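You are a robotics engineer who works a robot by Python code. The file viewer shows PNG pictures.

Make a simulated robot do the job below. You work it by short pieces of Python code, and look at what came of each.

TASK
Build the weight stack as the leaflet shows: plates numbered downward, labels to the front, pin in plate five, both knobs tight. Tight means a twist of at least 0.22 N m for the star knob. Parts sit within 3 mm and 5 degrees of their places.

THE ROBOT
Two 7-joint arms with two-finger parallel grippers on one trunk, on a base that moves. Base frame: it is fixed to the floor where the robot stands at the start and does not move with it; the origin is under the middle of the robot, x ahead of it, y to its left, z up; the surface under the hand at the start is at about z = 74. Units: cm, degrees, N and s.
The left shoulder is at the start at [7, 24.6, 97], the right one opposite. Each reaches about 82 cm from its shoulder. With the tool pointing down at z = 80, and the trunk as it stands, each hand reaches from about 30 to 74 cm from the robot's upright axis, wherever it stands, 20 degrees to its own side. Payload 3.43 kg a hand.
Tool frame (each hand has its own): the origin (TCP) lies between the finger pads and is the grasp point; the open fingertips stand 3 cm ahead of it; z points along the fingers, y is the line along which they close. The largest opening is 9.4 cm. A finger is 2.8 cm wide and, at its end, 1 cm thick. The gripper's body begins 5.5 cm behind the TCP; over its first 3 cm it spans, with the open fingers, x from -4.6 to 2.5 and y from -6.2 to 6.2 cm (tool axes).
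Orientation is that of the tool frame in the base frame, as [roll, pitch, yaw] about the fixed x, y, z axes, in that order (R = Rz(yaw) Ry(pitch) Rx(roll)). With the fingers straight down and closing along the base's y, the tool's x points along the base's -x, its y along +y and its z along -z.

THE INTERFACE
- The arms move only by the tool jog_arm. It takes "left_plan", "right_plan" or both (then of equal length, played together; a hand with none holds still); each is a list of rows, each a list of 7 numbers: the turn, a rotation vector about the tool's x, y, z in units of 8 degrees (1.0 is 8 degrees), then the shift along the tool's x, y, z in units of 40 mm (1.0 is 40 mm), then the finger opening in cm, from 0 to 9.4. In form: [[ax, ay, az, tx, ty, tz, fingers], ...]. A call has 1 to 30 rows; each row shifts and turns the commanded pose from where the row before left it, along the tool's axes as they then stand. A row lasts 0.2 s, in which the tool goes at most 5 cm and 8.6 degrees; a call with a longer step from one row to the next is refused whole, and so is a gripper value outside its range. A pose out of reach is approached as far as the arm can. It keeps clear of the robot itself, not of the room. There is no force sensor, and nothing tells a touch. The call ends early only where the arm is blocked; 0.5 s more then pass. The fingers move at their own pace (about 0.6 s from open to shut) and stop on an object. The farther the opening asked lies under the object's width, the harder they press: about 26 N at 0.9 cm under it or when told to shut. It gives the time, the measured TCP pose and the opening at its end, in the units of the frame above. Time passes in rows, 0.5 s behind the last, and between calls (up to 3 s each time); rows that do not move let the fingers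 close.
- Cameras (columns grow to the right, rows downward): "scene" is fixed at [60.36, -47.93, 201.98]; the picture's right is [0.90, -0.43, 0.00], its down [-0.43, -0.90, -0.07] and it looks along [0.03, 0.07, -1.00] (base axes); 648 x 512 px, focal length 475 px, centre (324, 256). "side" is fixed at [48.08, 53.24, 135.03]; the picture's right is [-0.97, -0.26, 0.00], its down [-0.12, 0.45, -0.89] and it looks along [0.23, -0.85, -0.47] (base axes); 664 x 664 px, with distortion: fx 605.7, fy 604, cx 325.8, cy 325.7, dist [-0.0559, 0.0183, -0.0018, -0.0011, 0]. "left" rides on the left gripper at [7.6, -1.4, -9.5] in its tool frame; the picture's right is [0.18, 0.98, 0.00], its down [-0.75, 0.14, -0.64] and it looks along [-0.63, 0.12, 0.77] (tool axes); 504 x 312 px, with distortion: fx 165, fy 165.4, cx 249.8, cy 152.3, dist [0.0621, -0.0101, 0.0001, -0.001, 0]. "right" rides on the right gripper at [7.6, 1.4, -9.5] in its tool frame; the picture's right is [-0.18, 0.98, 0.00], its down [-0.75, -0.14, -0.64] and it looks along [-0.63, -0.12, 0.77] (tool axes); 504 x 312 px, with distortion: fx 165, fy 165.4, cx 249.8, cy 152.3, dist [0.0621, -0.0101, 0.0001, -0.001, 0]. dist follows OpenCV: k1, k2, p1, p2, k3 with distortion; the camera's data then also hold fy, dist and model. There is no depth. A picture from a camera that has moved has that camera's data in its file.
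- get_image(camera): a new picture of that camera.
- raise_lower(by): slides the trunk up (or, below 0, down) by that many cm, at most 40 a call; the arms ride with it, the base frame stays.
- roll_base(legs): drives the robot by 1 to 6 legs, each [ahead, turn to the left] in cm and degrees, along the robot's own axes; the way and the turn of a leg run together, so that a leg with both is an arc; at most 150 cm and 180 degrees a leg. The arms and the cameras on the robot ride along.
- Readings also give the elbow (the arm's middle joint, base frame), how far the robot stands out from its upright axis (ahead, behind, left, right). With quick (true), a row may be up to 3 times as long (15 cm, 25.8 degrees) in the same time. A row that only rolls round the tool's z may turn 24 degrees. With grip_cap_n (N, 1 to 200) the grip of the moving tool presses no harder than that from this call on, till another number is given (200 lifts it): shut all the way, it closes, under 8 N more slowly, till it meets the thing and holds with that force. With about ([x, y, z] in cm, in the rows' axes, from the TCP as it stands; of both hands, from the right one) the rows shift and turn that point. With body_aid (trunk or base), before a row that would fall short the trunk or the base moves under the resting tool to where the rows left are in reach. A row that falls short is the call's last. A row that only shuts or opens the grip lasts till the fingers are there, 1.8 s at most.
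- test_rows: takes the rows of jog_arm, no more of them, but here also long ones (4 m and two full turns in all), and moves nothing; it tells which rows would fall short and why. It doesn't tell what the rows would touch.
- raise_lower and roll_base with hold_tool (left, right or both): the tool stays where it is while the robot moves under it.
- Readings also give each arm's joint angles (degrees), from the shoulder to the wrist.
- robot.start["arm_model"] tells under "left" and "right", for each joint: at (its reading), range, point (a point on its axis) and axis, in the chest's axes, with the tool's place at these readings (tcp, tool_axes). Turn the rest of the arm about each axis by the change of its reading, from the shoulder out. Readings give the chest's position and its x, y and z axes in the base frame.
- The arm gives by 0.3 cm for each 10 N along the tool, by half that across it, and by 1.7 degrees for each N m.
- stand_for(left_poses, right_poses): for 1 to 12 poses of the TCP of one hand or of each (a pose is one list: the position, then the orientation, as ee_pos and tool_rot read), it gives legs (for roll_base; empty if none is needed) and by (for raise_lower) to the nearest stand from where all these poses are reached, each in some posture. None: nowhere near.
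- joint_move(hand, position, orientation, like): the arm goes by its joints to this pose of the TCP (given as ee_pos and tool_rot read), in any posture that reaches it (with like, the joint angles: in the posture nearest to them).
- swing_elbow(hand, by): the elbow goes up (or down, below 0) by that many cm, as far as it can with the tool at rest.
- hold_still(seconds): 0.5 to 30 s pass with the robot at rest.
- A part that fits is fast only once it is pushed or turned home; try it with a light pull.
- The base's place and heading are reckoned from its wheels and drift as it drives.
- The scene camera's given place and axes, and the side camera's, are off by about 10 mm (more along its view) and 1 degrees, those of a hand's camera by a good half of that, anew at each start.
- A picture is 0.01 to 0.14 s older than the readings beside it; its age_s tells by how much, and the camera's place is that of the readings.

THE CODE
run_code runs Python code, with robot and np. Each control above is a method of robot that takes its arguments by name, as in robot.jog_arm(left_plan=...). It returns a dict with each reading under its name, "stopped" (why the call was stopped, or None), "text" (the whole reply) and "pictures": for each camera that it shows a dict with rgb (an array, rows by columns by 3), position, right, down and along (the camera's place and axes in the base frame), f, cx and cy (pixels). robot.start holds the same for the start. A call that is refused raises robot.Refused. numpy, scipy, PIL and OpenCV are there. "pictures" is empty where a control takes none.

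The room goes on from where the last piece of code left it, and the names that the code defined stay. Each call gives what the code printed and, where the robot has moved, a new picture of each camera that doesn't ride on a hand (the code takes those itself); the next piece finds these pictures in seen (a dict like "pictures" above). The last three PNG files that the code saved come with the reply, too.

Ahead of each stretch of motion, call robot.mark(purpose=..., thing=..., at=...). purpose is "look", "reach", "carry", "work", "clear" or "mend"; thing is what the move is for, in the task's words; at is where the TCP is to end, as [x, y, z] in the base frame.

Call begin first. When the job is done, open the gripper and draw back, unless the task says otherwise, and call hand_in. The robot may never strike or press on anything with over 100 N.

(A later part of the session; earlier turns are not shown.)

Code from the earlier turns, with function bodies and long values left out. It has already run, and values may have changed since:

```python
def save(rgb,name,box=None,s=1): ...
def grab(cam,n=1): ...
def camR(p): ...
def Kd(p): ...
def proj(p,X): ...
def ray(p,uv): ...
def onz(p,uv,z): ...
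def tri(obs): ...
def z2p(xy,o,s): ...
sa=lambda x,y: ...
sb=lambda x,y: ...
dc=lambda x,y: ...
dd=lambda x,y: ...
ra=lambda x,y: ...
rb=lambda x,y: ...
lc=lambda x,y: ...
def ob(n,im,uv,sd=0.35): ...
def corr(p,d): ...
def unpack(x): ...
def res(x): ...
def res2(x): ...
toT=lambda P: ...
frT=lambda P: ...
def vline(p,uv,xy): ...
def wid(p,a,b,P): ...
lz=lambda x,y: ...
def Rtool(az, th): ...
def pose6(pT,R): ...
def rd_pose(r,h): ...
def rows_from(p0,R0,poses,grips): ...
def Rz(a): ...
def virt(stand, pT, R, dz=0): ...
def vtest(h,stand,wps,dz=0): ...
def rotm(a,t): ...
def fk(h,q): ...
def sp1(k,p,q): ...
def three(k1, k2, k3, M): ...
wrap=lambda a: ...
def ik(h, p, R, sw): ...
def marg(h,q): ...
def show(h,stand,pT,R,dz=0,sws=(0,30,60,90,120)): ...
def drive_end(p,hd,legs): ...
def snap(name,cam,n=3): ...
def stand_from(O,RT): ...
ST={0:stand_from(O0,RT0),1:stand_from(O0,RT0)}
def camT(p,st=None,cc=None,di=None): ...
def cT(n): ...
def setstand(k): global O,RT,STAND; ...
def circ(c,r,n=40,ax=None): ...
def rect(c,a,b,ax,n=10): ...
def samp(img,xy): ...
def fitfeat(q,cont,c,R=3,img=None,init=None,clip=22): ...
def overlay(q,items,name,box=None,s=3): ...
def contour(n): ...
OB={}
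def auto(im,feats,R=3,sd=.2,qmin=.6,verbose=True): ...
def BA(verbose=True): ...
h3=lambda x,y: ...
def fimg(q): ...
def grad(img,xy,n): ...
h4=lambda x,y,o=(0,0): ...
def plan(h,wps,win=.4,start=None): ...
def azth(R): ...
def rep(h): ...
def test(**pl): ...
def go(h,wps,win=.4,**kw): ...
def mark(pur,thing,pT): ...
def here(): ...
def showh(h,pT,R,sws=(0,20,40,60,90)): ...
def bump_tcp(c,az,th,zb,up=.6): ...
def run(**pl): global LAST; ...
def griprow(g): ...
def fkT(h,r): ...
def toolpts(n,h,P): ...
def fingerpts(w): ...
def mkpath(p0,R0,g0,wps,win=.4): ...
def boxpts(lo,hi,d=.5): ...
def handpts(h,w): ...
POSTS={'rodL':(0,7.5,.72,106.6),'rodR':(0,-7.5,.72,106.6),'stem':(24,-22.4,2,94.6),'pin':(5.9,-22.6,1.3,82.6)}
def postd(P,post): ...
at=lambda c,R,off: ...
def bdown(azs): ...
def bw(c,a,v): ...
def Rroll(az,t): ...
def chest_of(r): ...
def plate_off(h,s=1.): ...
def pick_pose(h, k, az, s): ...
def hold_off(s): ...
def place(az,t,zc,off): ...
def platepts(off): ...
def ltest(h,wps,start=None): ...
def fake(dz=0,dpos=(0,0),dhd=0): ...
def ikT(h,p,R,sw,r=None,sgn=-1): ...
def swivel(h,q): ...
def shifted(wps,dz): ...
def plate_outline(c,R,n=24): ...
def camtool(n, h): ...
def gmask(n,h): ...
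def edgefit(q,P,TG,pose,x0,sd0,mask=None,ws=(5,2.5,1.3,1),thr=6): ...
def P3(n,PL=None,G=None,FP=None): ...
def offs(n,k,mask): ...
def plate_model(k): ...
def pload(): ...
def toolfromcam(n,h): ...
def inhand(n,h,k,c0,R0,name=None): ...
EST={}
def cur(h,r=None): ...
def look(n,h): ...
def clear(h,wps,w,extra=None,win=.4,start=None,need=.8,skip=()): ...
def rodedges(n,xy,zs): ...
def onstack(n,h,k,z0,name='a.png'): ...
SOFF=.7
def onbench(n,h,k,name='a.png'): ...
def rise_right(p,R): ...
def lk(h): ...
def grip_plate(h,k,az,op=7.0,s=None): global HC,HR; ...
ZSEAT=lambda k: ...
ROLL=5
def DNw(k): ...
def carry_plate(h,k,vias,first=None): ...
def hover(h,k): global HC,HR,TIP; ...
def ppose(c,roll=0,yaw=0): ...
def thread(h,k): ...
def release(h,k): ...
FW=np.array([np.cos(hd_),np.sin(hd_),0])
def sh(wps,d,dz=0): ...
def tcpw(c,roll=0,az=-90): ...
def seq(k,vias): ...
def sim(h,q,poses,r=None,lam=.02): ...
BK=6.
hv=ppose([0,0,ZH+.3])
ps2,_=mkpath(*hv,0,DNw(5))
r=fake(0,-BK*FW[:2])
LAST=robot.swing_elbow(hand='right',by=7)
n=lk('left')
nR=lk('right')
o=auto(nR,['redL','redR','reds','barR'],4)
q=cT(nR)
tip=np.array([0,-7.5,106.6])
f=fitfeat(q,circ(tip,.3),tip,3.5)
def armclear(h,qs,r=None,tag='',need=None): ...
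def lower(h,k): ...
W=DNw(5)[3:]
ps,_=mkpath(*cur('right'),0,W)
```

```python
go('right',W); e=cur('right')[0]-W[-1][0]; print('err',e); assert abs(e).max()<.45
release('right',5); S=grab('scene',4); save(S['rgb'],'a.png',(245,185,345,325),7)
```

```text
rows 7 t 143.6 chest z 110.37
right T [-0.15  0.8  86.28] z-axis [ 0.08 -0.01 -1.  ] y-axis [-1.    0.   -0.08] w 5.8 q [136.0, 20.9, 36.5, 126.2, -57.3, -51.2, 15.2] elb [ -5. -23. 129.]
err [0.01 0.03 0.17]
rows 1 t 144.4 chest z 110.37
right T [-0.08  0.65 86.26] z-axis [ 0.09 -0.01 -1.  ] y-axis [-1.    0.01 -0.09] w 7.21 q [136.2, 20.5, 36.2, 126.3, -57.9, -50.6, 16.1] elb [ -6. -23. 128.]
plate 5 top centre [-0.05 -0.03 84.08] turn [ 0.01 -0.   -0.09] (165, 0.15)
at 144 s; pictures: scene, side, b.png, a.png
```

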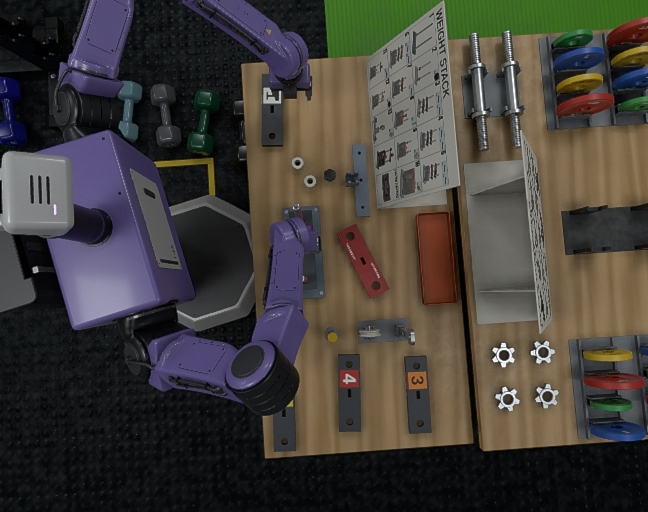

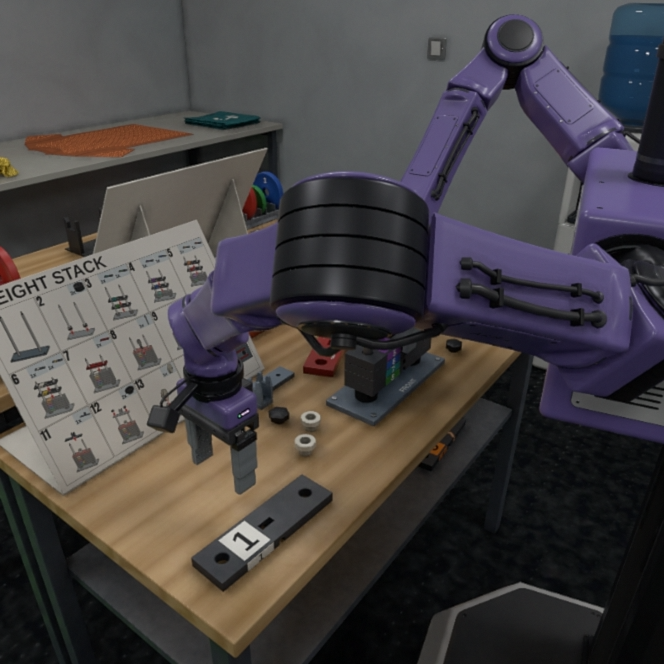

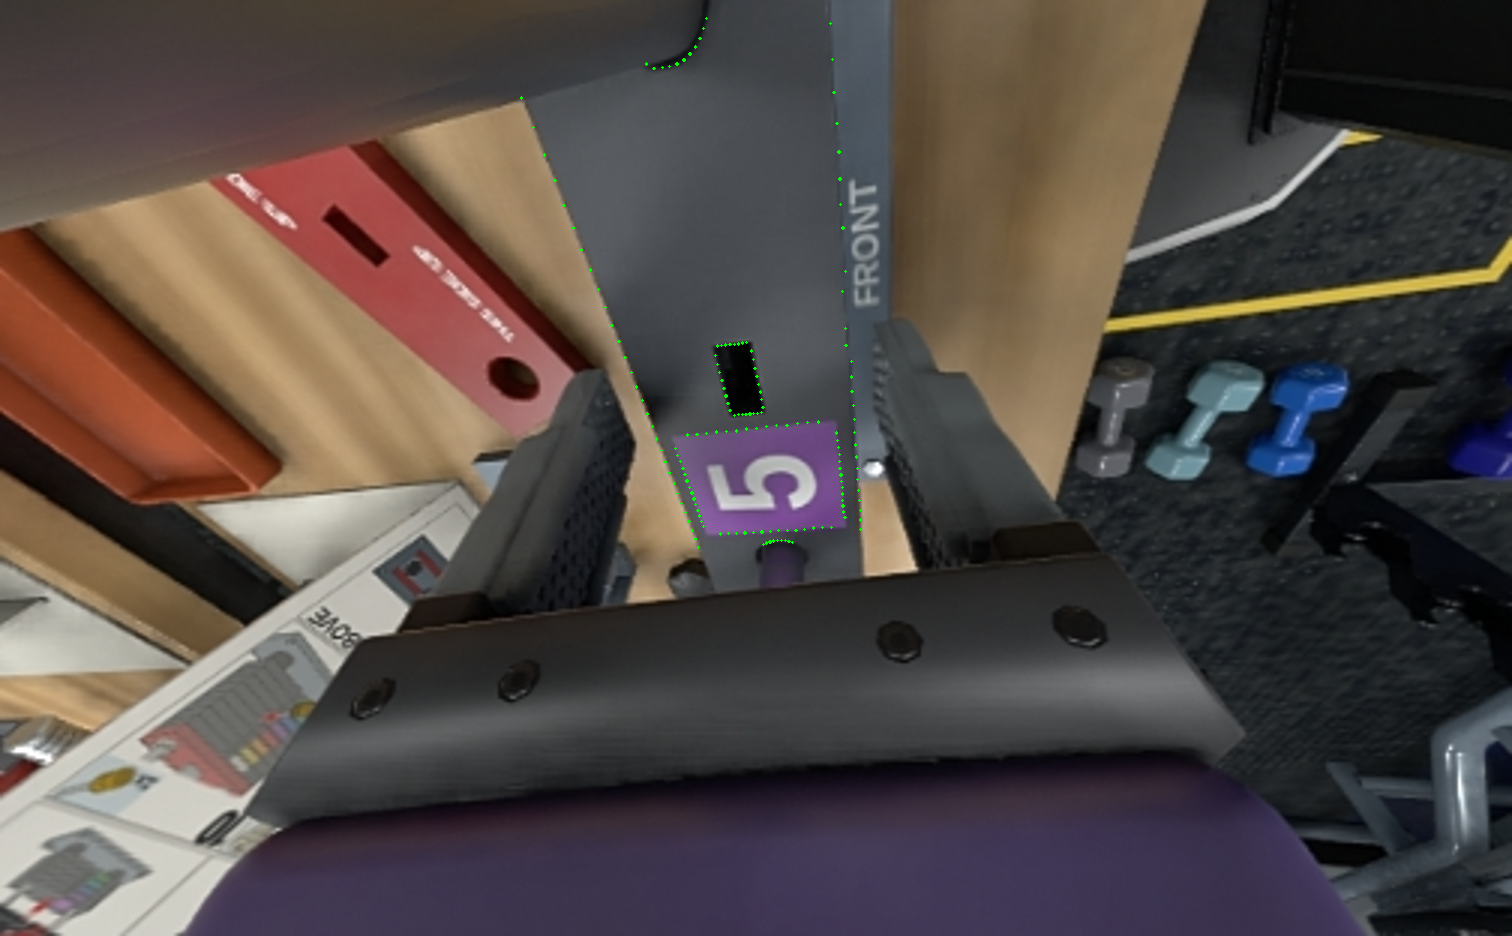

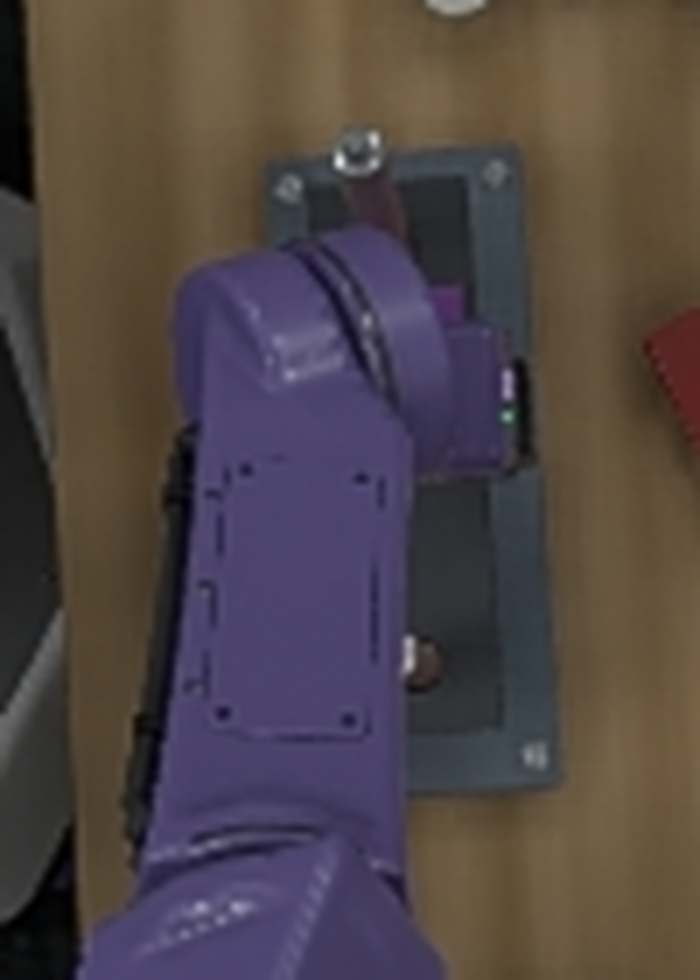

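```python
def next_right(k,frm,extra=()):
    p,R=cur('right'); pp,Rp=pick_pose('right',k,-90,SOFF)
    W=rise_right(p,R)+list(extra)+[(pp+[0,1.5,9],Rp,None,24),(pp+[0,0,3],Rp,None,14)]
    clear('right',W,7.2,need=.45); ps,_=mkpath(p,R,0,W); armclear('right',sim('right',LAST['right_joint angles'],ps),need=.3)
    mark('reach',f'plate {k}',pp); go('right',W)
next_right(4,5)
grip_plate('right',4,-90,7.2)
OFF=np.array([0,0,-.2])
carry_plate('right',4,[[10,-36,89],[11,-15,109],[4,-3,109.3]]); print(swivel('right',np.array(LAST['right_joint angles'])))
ps,_=mkpath(*cur('right'),0,DNw(4)); armclear('right',sim('right',LAST['right_joint angles'],ps))
```

```text
clearance {'body-rodL': (1.12, 3), 'camera-rodR': (0.68, 0), 'fingers-rodR': (2.11, 8)}
 arm {'wrist-rodL': (1.31, 0), 'forearm-rodL': (1.81, 0), 'wrist-rodR': (2.81, 0), 'forearm-rodR': (0.83, 0)} joint margin [  4.  28.  99.  16.  87.  40. 143.] end q [ 164.  119.   19.  104.  -77. -119.  -29.] elb [-23. -45.  97.]
rows 21 t 149.8 chest z 110.27
right T [  9.72 -37.44  80.34] z-axis [-0.  0. -1.] y-axis [-1.    0.06  0.  ] w 7.21 q [148.1, 103.3, 22.5, 103.7, -72.5, -100.1, -33.8] elb [-22. -47. 104.]
plate 4 off by [-0.05  0.09 -0.07 -0.  ] (214, 0.15)
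rows 5 t 151.1 chest z 110.27
right T [  9.67 -37.25  77.69] z-axis [-0.  0. -1.] y-axis [-1.    0.05  0.  ] w 7.21 q [149.5, 101.3, 15.5, 102.0, -75.5, -92.4, -36.6] elb [-21. -47. 105.]
err [0.06 0.13 0.36]
rows 1 t 152.1 chest z 110.27
right T [  9.67 -37.25  77.68] z-axis [ 0. -0. -1.] y-axis [-1.    0.06 -0.  ] w 5.81 q [149.5, 101.2, 15.5, 102.0, -75.4, -92.2, -36.5] elb [-21. -47. 105.]
in hand: change [ 0.07  0.12  0.12  0.07 -0.01  0.01] fit (149, 0.13) top centre in tool [0.68 0.06 1.8 ]
yaw in hand [ 0.07 -0.01  0.01]
clearance {'fingers-table': (0.69, 0), 'load-table': (0.28, 0), 'fingers-rodR': (2.39, 14), 'load-rodR': (1.2, 18), 'load-rodL': (1.2, 18)}
right every row is in reach
rows 19 t 157.2 chest z 110.24
right T [ -0.16   0.66 111.14] z-axis [ 0. -0. -1.] y-axis [-1.  0. -0.] w 5.81 q [151.8, 35.7, 57.6, 112.5, -11.7, -101.0, 14.8] elb [-12. -31. 132.]
in hand: change [-0.01 -0.1   0.07  0.39  0.01  0.11] fit (142, 0.14) top centre in tool [0.77 0.06 1.74]
holes [array([ -0.17,   7.46, 108.71]), array([ -0.15,  -7.53, 108.61])] tip off [-0.01  0.03  0.  ] dr 0.1 q 0.62
51
 arm {'wrist-rodL': (1.41, 19), 'forearm-rodL': (1.91, 19), 'forearm-rodR': (0.15, 19)} joint margin [ 18.  54.  89.  17. 103.  63. 149.] end q [129.  31.  46. 127. -61. -65.  23.] elb [ -4. -27. 125.]
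at 157 s; pictures: scene, side, b.png, a.png
```

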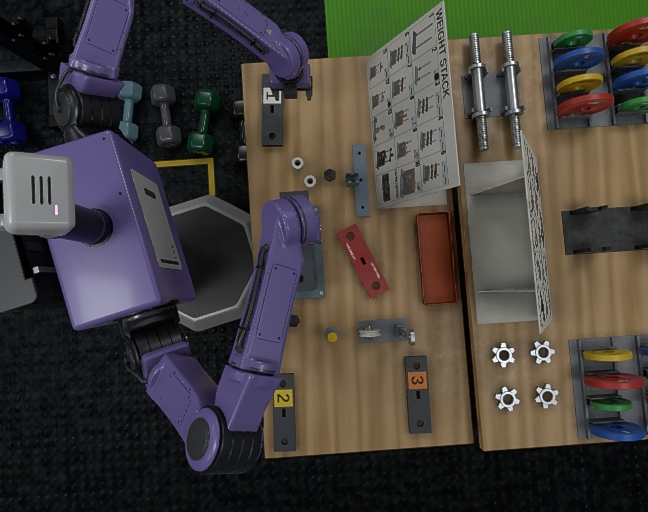

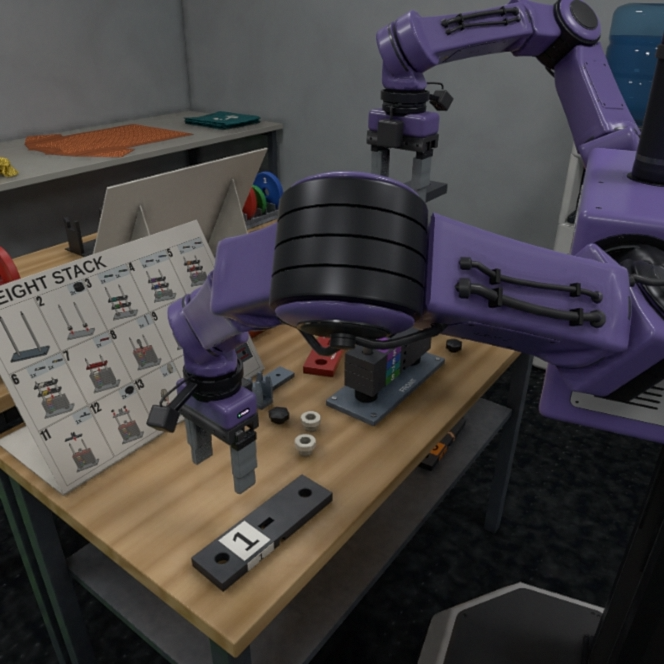

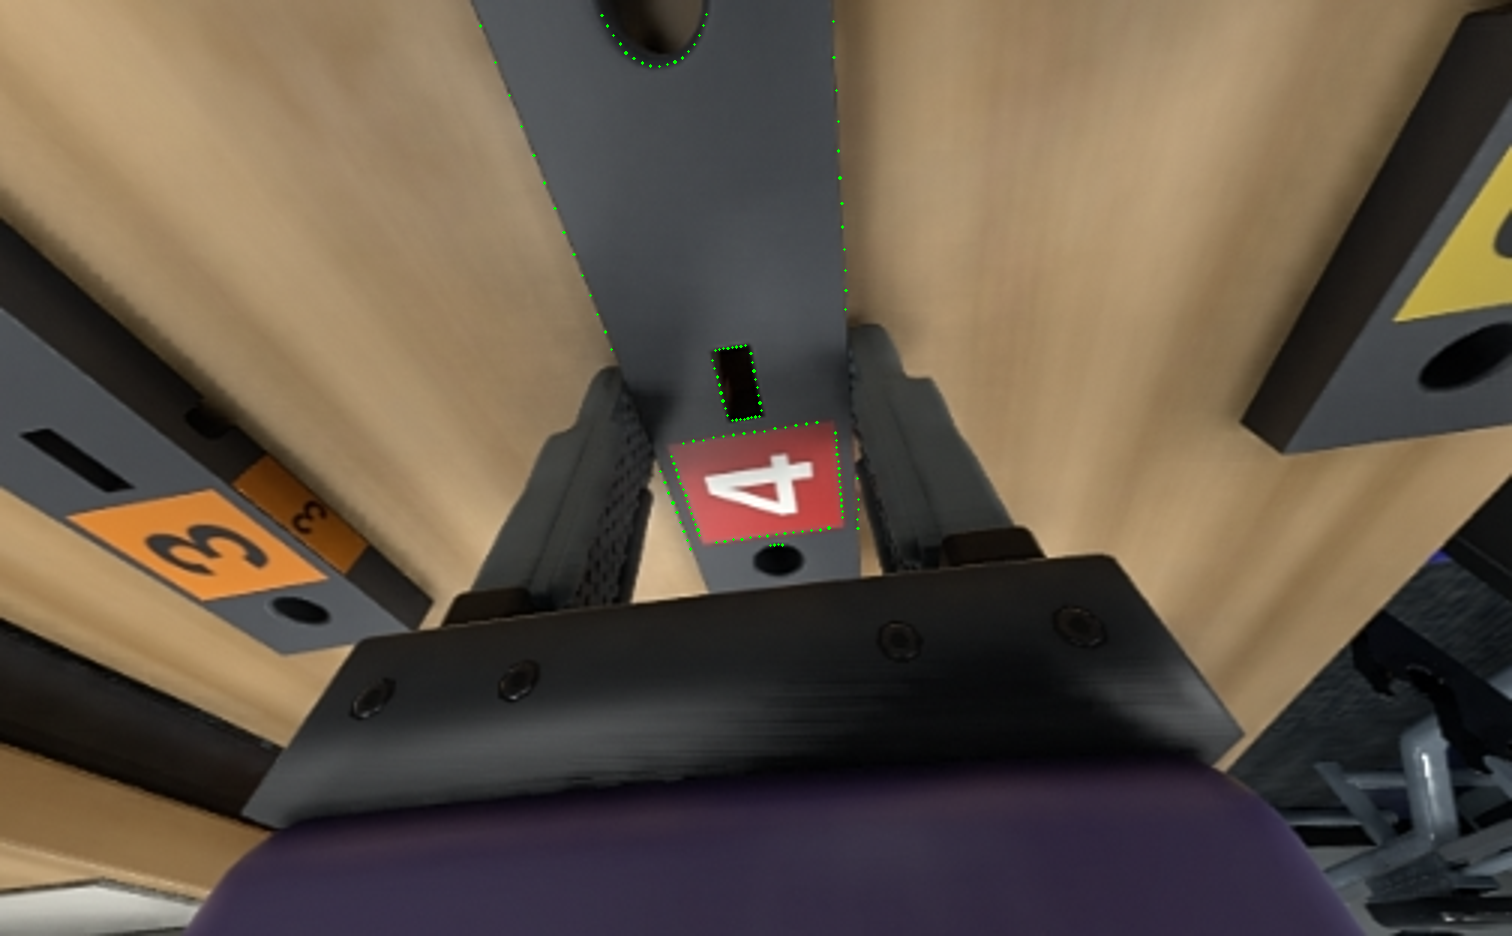

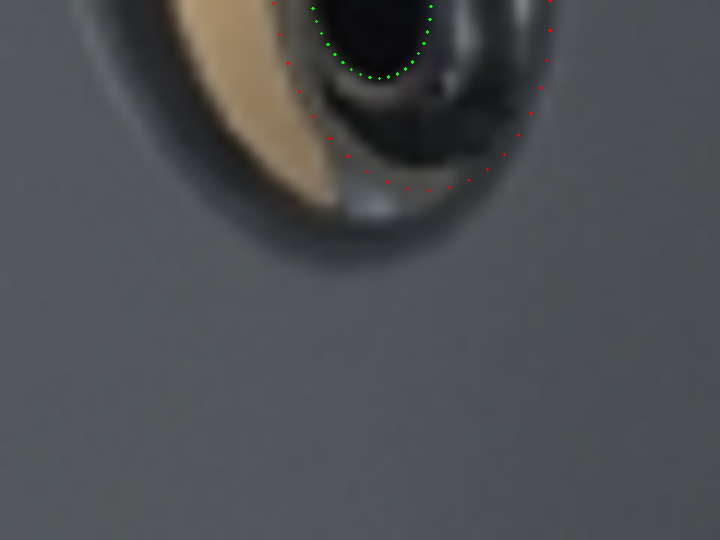

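```python
LAST=robot.swing_elbow(hand='right',by=4); rep('right'); print(swivel('right',np.array(LAST['right_joint angles'])))
hover('right',4); assert abs(TIP).max()<.2
OFF=np.array([TIP[0]+.04,TIP[1],-.2]); thread('right',4); print(swivel('right',np.array(LAST['right_joint angles']))); lower('right',4); release('right',4)
```

```text
right T [ -0.06   0.78 111.25] z-axis [ 0.01  0.   -1.  ] y-axis [-1.   -0.   -0.01] w 5.81 q [162.5, 28.4, 45.7, 112.4, -5.6, -92.7, 3.0] elb [-16. -28. 135.]
38
in hand: change [ 0.   -0.   -0.    0.45  0.01  0.14] fit (142, 0.14) top centre in tool [0.78 0.06 1.74]
holes [array([ -0.15,   7.62, 108.69]), array([ -0.14,  -7.37, 108.56])] tip off [-0.02  0.14  0.  ] dr -0.7 q 0.65
rows 8 t 159.9 chest z 110.31
right T [  0.1    0.77 107.24] z-axis [-0.01 -0.01 -1.  ] y-axis [-1.    0.01  0.01] w 5.81 q [154.6, 32.0, 49.4, 116.0, -14.6, -90.1, 8.0] elb [-12. -29. 133.]
err [ 0.01 -0.16  0.11]
44
clearance {'body-rodL': (1.09, 13), 'camera-rodR': (0.67, 6)}
 arm {'wrist-rodL': (1.25, 13), 'forearm-rodL': (1.75, 13), 'forearm-rodR': (1.19, 13)} joint margin [ 16.  46.  98.  17. 108.  75. 155.] end q [136.  23.  39. 127. -56. -55.  17.] elb [ -6. -24. 128.]
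rows 14 t 163.0 chest z 110.38
right T [-0.11  0.84 87.93] z-axis [ 0.08 -0.01 -1.  ] y-axis [-1.   -0.   -0.08] w 5.81 q [136.7, 23.1, 38.7, 126.4, -55.1, -55.2, 15.5] elb [ -6. -24. 129.]
err [ 0.02 -0.09  0.3 ]
rows 1 t 163.6 chest z 110.37
right T [-0.22  0.89 87.42] z-axis [ 0.09 -0.01 -1.  ] y-axis [-1.   -0.   -0.09] w 7.21 q [136.5, 22.5, 38.4, 126.4, -56.1, -54.5, 16.1] elb [ -6. -24. 129.]
plate 4 top centre [ 0.08  0.18 85.83] turn [ 0.01  0.02 -0.05] (149, 0.11)
at 164 s; pictures: scene, side, a.png, b.png
```

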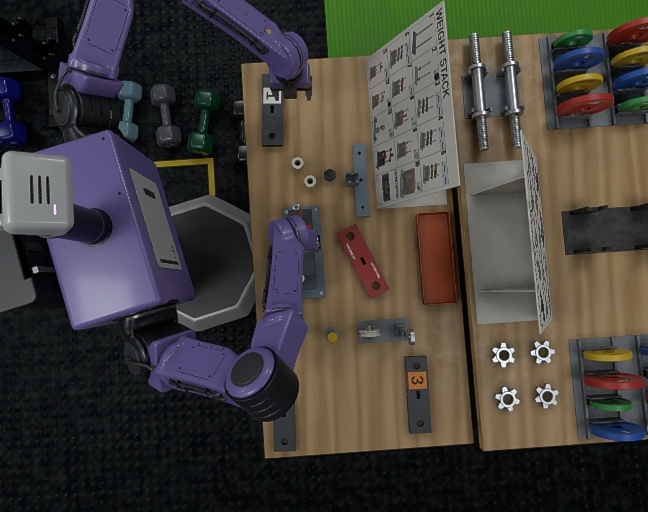

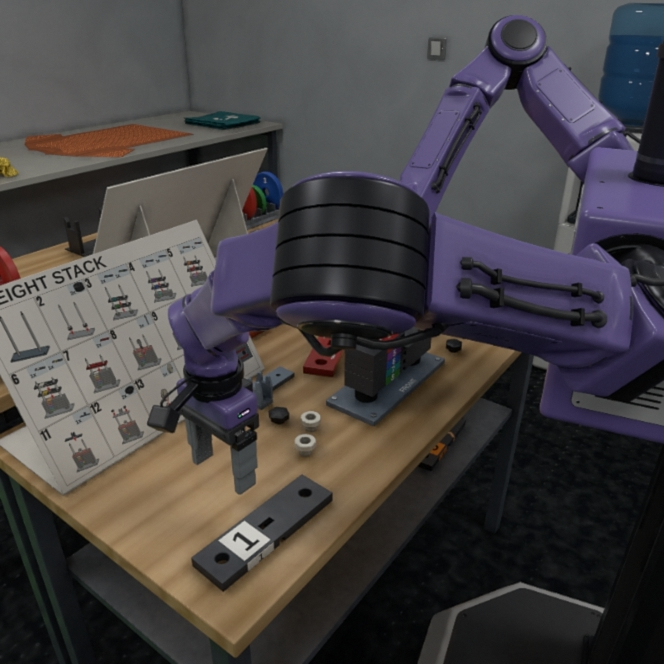

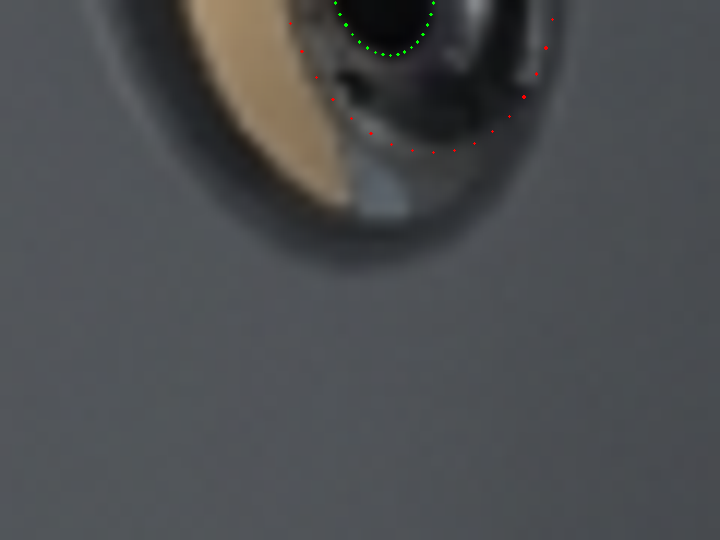

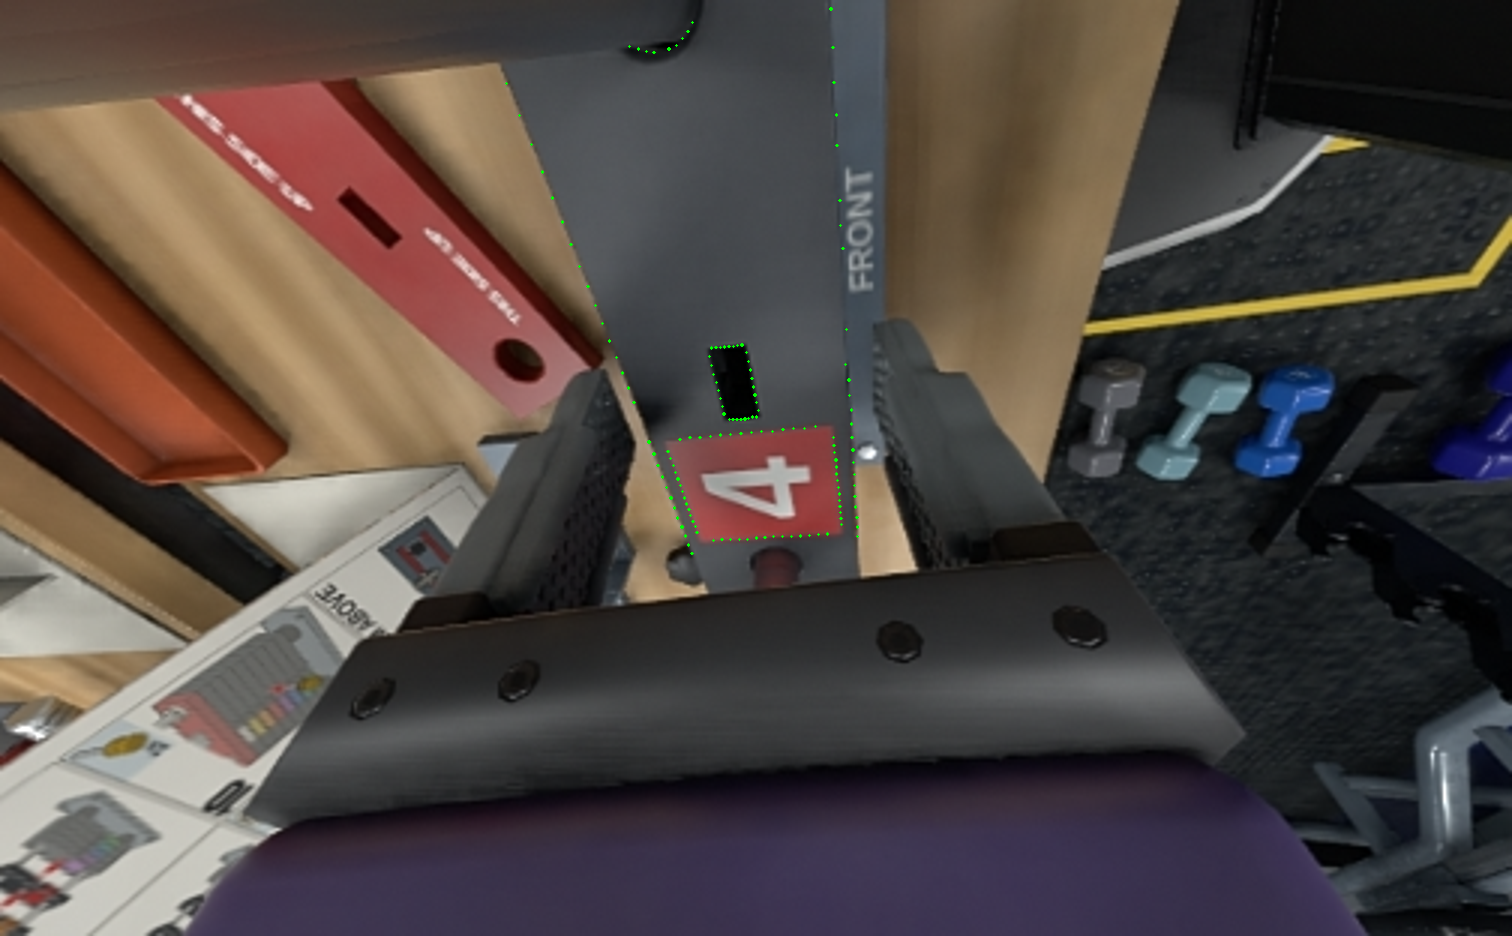

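```python
next_right(3,4,[(np.array([20,-33,101]),Rtool(-90,0),None,24)])
grip_plate('right',3,-90,7.2)
OFF=np.array([0,0,-.2])
carry_plate('right',3,[[21,-38,96],[11,-15,109],[4,-3,109.3]]); print(swivel('right',np.array(LAST['right_joint angles'])))
ps,_=mkpath(*cur('right'),0,DNw(3)); armclear('right',sim('right',LAST['right_joint angles'],ps))
```

```text
clearance {'body-rodL': (0.71, 3), 'camera-rodR': (0.64, 0), 'fingers-rodR': (2.11, 8)}
 arm {'wrist-rodL': (1.14, 0), 'forearm-rodL': (1.64, 0), 'forearm-rodR': (1.6, 0)} joint margin [ 11.  46.  98.  16. 109.  53. 102.] end q [ 97.  50.  43.  43. -32. -79. -70.] elb [ -4. -35. 111.]
rows 23 t 169.3 chest z 110.25
right T [ 27.78 -39.3   80.23] z-axis [-0.  0. -1.] y-axis [-1.    0.02  0.  ] w 7.21 q [97.7, 50.6, 42.4, 43.1, -31.1, -79.2, -69.6] elb [ -4. -35. 111.]
plate 3 off by [-0.1   0.21 -0.07 -0.07] (220, 0.15)
rows 5 t 170.7 chest z 110.25
right T [ 27.72 -39.    77.45] z-axis [-0. -0. -1.] y-axis [-1.    0.01  0.  ] w 7.21 q [92.8, 48.2, 42.8, 39.8, -30.0, -76.4, -72.1] elb [ -3. -34. 109.]
err [ 0.03 -0.06  0.12]
rows 1 t 171.7 chest z 110.25
right T [ 27.75 -39.01  77.42] z-axis [-0. -0. -1.] y-axis [-1.    0.01  0.  ] w 5.8 q [92.6, 48.1, 42.9, 39.5, -29.9, -76.4, -72.2] elb [ -3. -34. 109.]
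in hand: change [ 0.02 -0.06  0.04  0.28 -0.01 -0.02] fit (147, 0.13) top centre in tool [0.69 0.05 1.76]
yaw in hand [ 0.28 -0.01 -0.02]
clearance {'fingers-table': (0.55, 0), 'load-table': (0.19, 0), 'load-stem': (2.18, 7), 'fingers-rodR': (2.36, 16), 'load-rodR': (1.2, 20), 'load-rodL': (1.2, 20)}
right every row is in reach
rows 21 t 177.0 chest z 110.35
right T [ -0.01   0.86 110.98] z-axis [ 0. -0. -1.] y-axis [-1.    0.01 -0.  ] w 5.8 q [156.5, 32.5, 52.1, 112.2, -9.5, -96.9, 9.7] elb [-14. -30. 133.]
in hand: change [-0.01 -0.11  0.09  0.69  0.01  0.06] fit (137, 0.14) top centre in tool [0.8  0.06 1.67]
holes [array([  0.02,   7.66, 108.47]), array([ -0.04,  -7.34, 108.28])] tip off [-0.11  0.2   0.  ] dr -0.1 q 0.50
45
 arm {'wrist-rodL': (1.44, 18), 'forearm-rodL': (1.94, 18), 'forearm-rodR': (1.91, 18)} joint margin [ 14.  49.  95.  17. 110.  68. 155.] end q [137.  26.  41. 127. -54. -59.  17.] elb [ -6. -25. 128.]
at 177 s; pictures: scene, side, b.png, a.png
```

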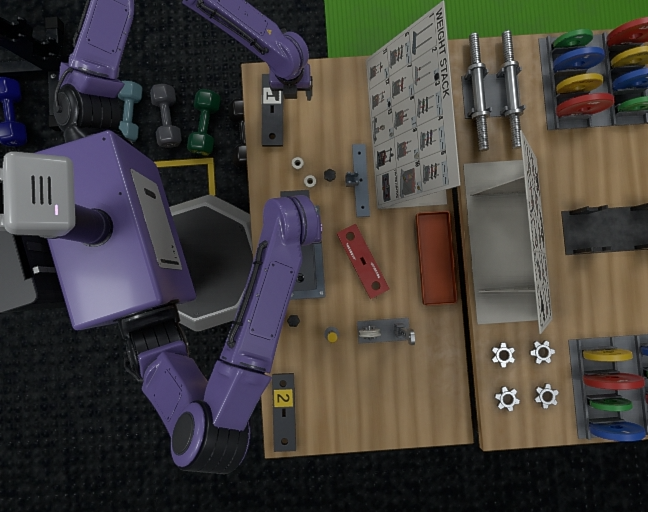

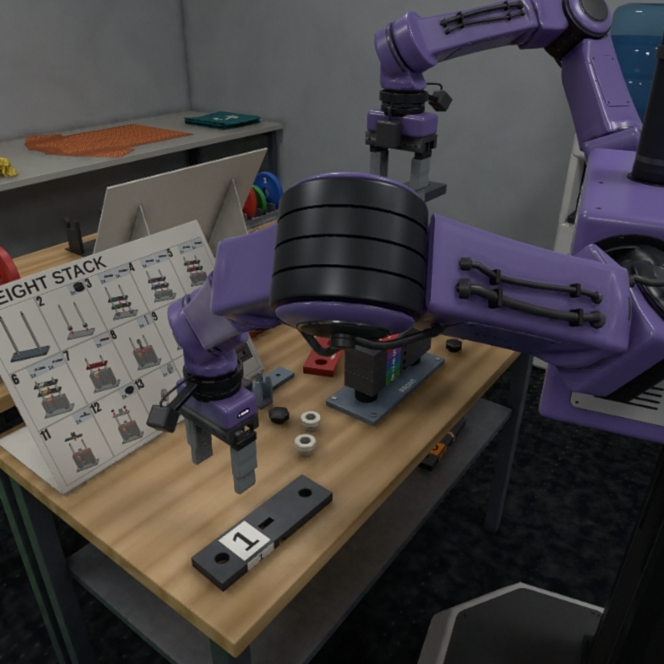

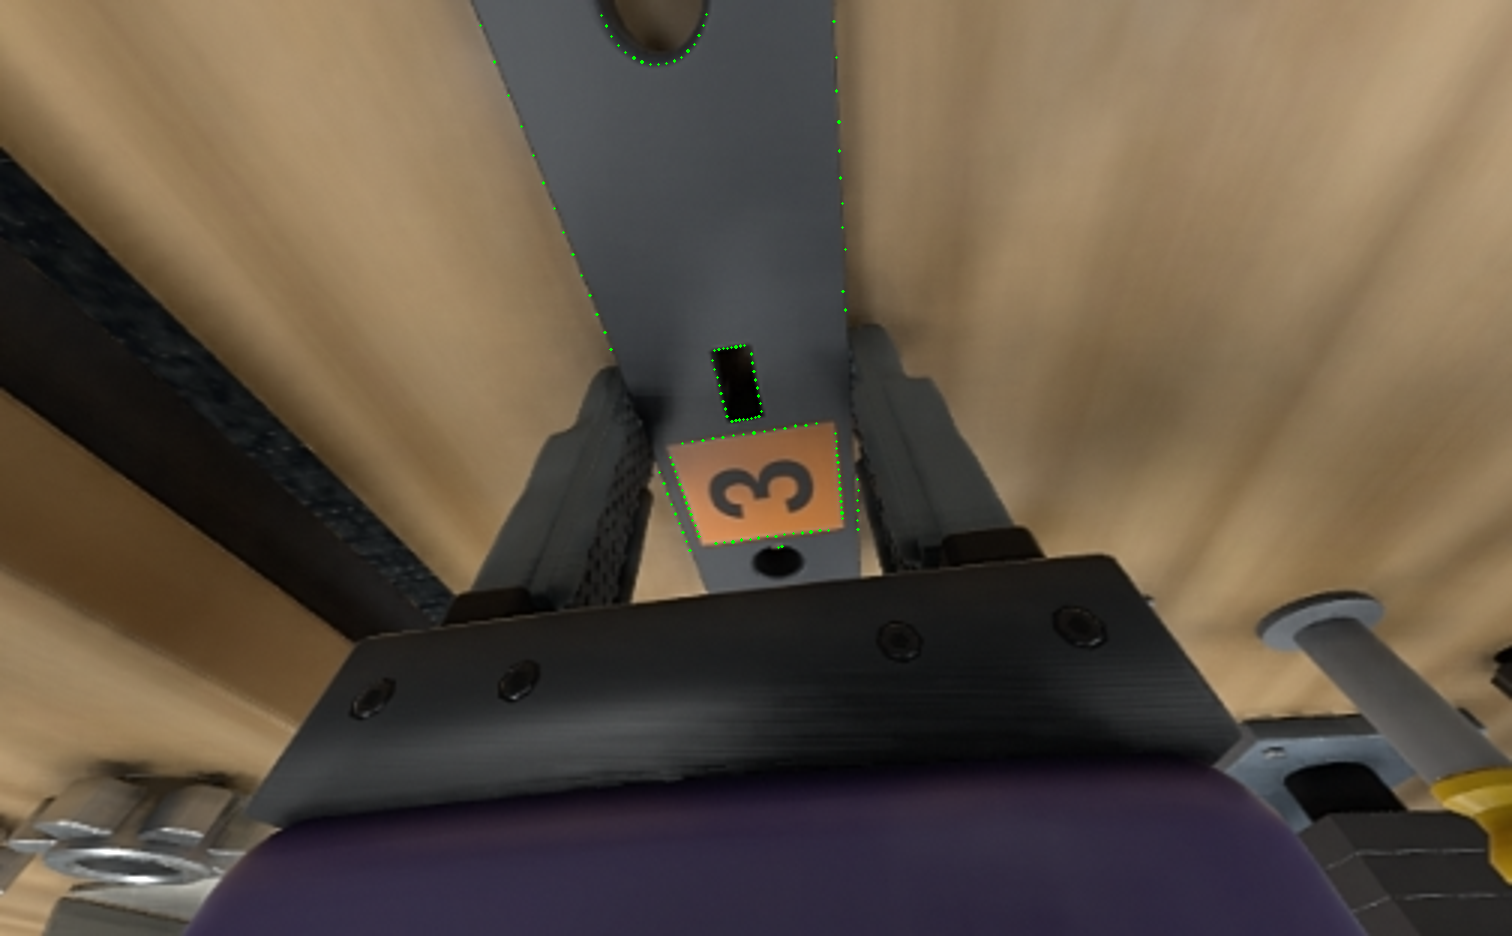

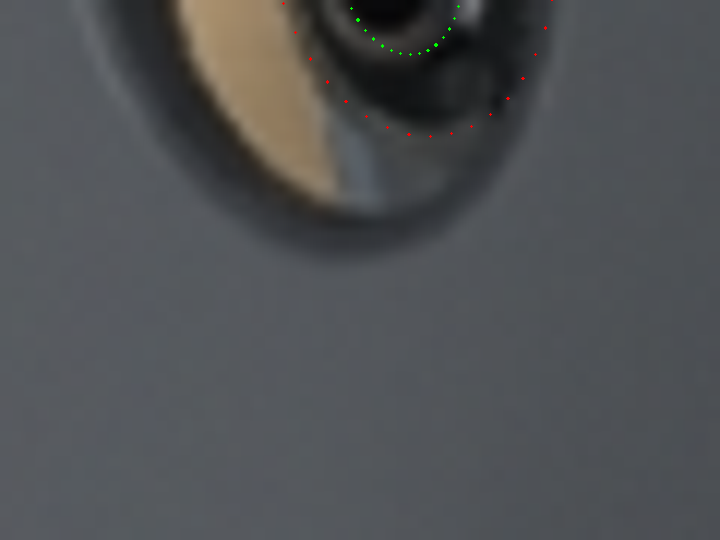

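```python
OFF=np.array([.02,.06,-.2]); thread('right',3); lower('right',3); release('right',3)
p,R=cur('right'); pp,Rp=pick_pose('right',2,-90,SOFF)
for ex in ([[9,-30,98]],[[6,-34,95]],[[10,-34,90]]):
    W=rise_right(p,R)+[(np.array(e,float),Rp,None,24) for e in ex]+[(pp+[2,1,7],Rp,None,24),(pp+[0,0,3],Rp,None,14)]
    ps,_=mkpath(p,R,0,W); qs=np.array(sim('right',LAST['right_joint angles'],ps)); armclear('right',qs,tag=str(ex)); print('   largest step',abs(np.diff(qs,axis=0)).max(0).round(0))
    ltest('right',W+[(pp,Rp),(pp+[0,0,4],Rp),tcpw([10,-36,89]),tcpw([11,-15,109]),tcpw([0,0,108.7]),tcpw([0,0,90],5)])
```

```text
rows 7 t 178.8 chest z 110.35
right T [  0.08   0.8  107.34] z-axis [-0.   -0.02 -1.  ] y-axis [-1.  0.  0.] w 5.8 q [153.9, 32.2, 50.4, 115.8, -14.9, -91.1, 8.9] elb [-12. -29. 132.]
err [-0.01 -0.08  0.28]
clearance {'body-rodL': (1.09, 13), 'camera-rodR': (0.66, 13)}
 arm {'wrist-rodL': (1.38, 13), 'forearm-rodL': (1.88, 13), 'forearm-rodR': (1.99, 13)} joint margin [ 16.  48.  97.  17. 110.  74. 155.] end q [137.  25.  41. 127. -54. -59.  17.] elb [ -6. -25. 129.]
rows 14 t 181.8 chest z 110.41
right T [-0.15  0.94 89.43] z-axis [ 0.08 -0.01 -1.  ] y-axis [-1.   -0.   -0.08] w 5.8 q [136.3, 26.5, 41.8, 126.6, -53.9, -60.6, 17.1] elb [ -6. -26. 128.]
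err [-0.02  0.06  0.27]
rows 1 t 182.3 chest z 110.4
right T [-0.26  0.84 89.23] z-axis [ 0.09 -0.02 -1.  ] y-axis [-1.    0.   -0.09] w 7.21 q [136.2, 26.2, 41.6, 126.7, -54.7, -60.1, 17.5] elb [ -6. -25. 128.]
plate 3 top centre [-0.04  0.06 87.41] turn [ 0.    0.02 -0.2 ] (150, 0.14)
[[9, -30, 98]] arm {'wrist-rodL': (1.51, 0), 'forearm-rodL': (2.01, 0), 'forearm-rodR': (2.33, 0)} joint margin [  5.   5.  95.  14. 111.   0. 155.] end q [ 142.  142.   50.  125.  -50. -164.   -9.] elb [-35. -41.  92.]
   largest step [ 9. 15. 10.  7.  9. 16.  6.]
right every row is in reach
[[6, -34, 95]] arm {'wrist-rodL': (1.51, 0), 'forearm-rodL': (2.01, 0), 'forearm-rodR': (2.33, 0)} joint margin [  1.   5.  95.  15. 111.   0. 155.] end q [ 142.  142.   50.  125.  -49. -164.   -9.] elb [-35. -41.  92.]
   largest step [ 7. 14.  7.  7.  9. 14.  5.]
right every row is in reach
[[10, -34, 90]] arm {'wrist-rodL': (1.51, 0), 'forearm-rodL': (2.01, 0), 'forearm-rodR': (2.32, 0)} joint margin [ 12.   1.  91.  13.  85.  21. 129.] end q [ 123.  146.   56.  131.  -79. -120.  -43.] elb [-41. -41.  97.]
   largest step [ 7. 11.  9.  7.  9. 11. 11.]
right every row is in reach
at 182 s; pictures: scene, side, b.png
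```

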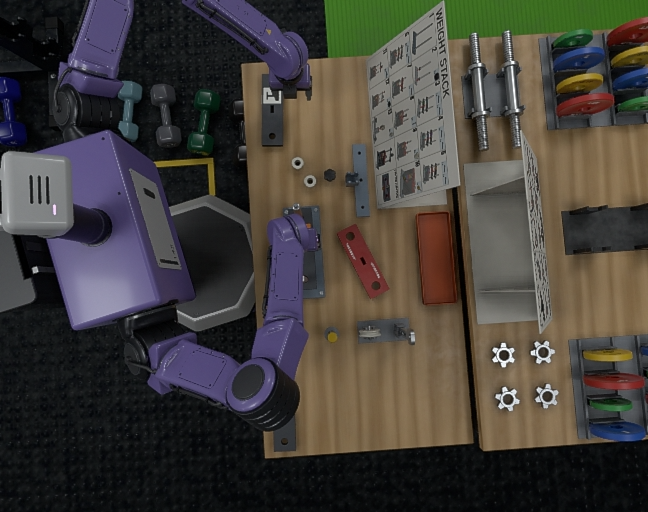

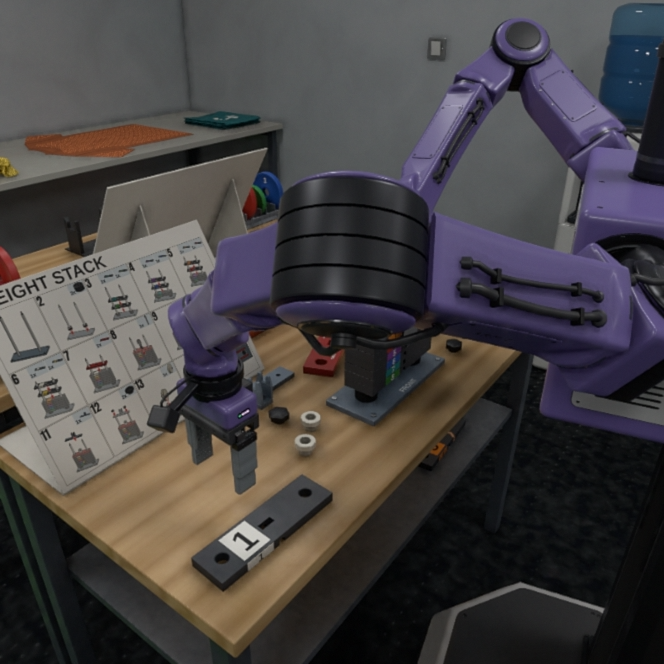

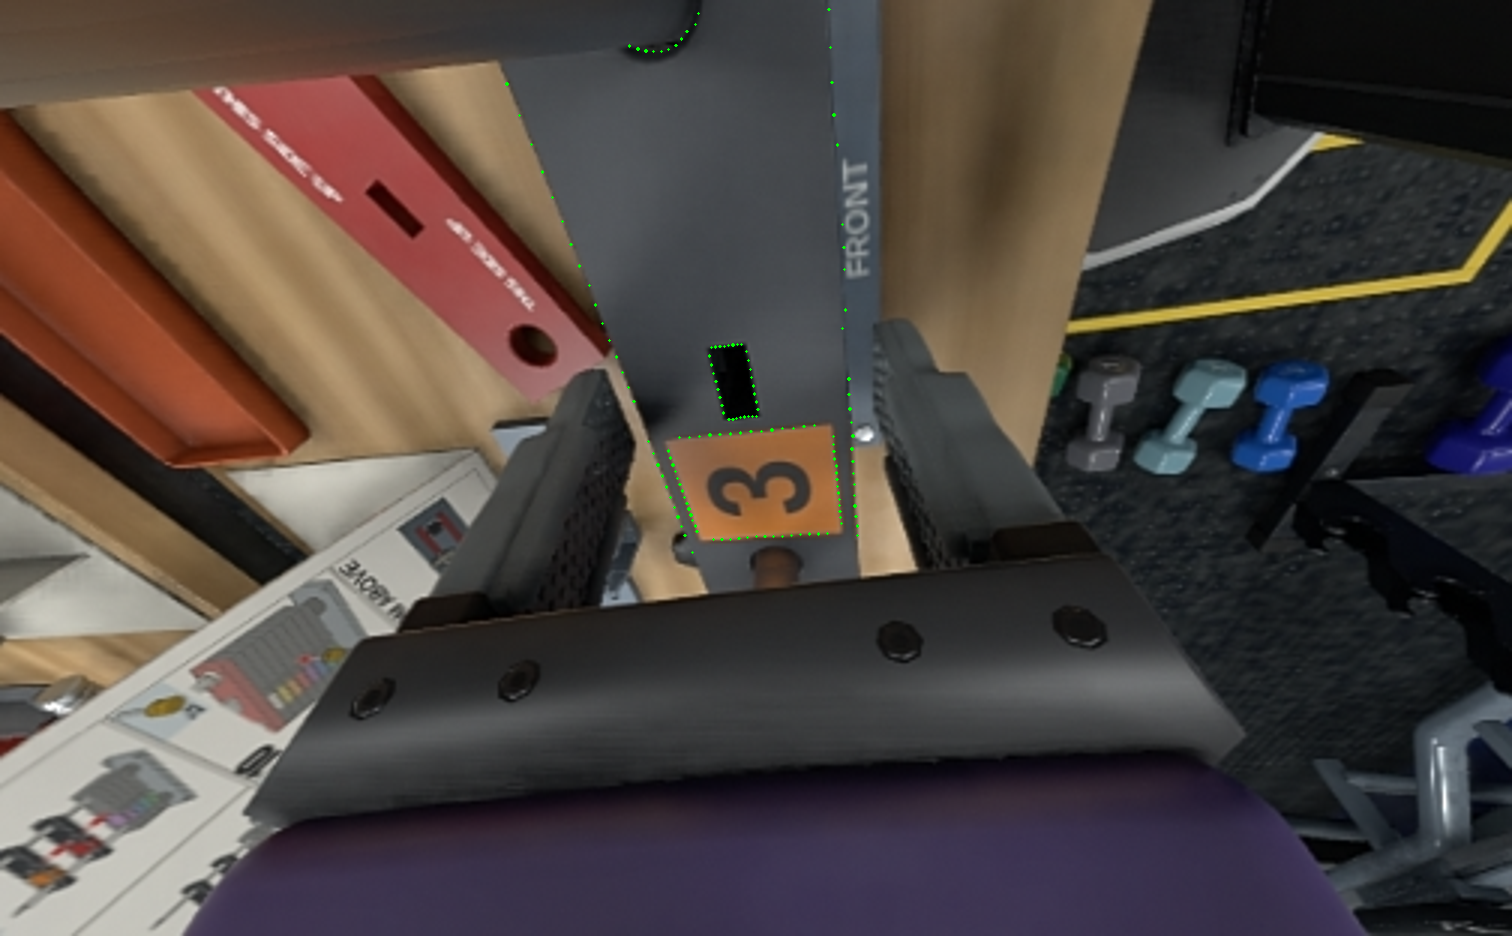

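```python
import inspect
rep('right');rep('left')
```

```text
right T [-0.21  0.9  89.12] z-axis [ 0.09 -0.01 -1.  ] y-axis [-1.    0.   -0.09] w 7.21 q [136.2, 26.2, 41.6, 126.7, -54.7, -60.1, 17.5] elb [ -6. -25. 128.]
left T [ 0.06 40.69 84.53] z-axis [ 0. -0. -1.] y-axis [ 1.   -0.06  0.  ] w 7.2 q [126.4, 45.5, 32.4, 106.2, -53.1, -66.0, -47.2] elb [-26.  52. 121.]
at 182 s; pictures: none, as the robot has not moved
```

```python
p,R=cur('right'); pp,Rp=pick_pose('right',2,-90,SOFF)
W=rise_right(p,R)+[(np.array([10,-34,90.]),Rp,None,24),(pp+[2,1,7],Rp,None,22),(pp+[0,0,3],Rp,None,12)]
clear('right',W,7.2,need=.45); ps,_=mkpath(p,R,0,W); qs=sim('right',LAST['right_joint angles'],ps); armclear('right',qs,need=.3)
assert ltest('right',W)
mark('reach','plate 2',pp); go('right',W)
n=lk('right'); onbench(n,'right',2,'a.png')
```

```text
clearance {'body-rodL': (0.83, 3), 'camera-rodR': (0.73, 0), 'fingers-rodR': (2.12, 8)}
 arm {'wrist-rodL': (1.5, 0), 'forearm-rodL': (2.0, 0), 'forearm-rodR': (2.32, 0)} joint margin [ 12.   1.  90.  13.  85.  20. 130.] end q [ 123.  146.   55.  131.  -79. -120.  -42.] elb [-41. -41.  97.]
right every row is in reach
rows 24 t 188.2 chest z 110.17
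right T [ -8.   -41.26  80.19] z-axis [ 0.  0. -1.] y-axis [-1.    0.04 -0.  ] w 7.21 q [118.5, 144.1, 56.7, 130.8, -78.9, -114.9, -43.3] elb [-42. -42.  98.]
plate 2 off by [-0.02  0.22 -0.04 -0.16] (213, 0.15)
at 188 s; pictures: scene, side, a.png
```

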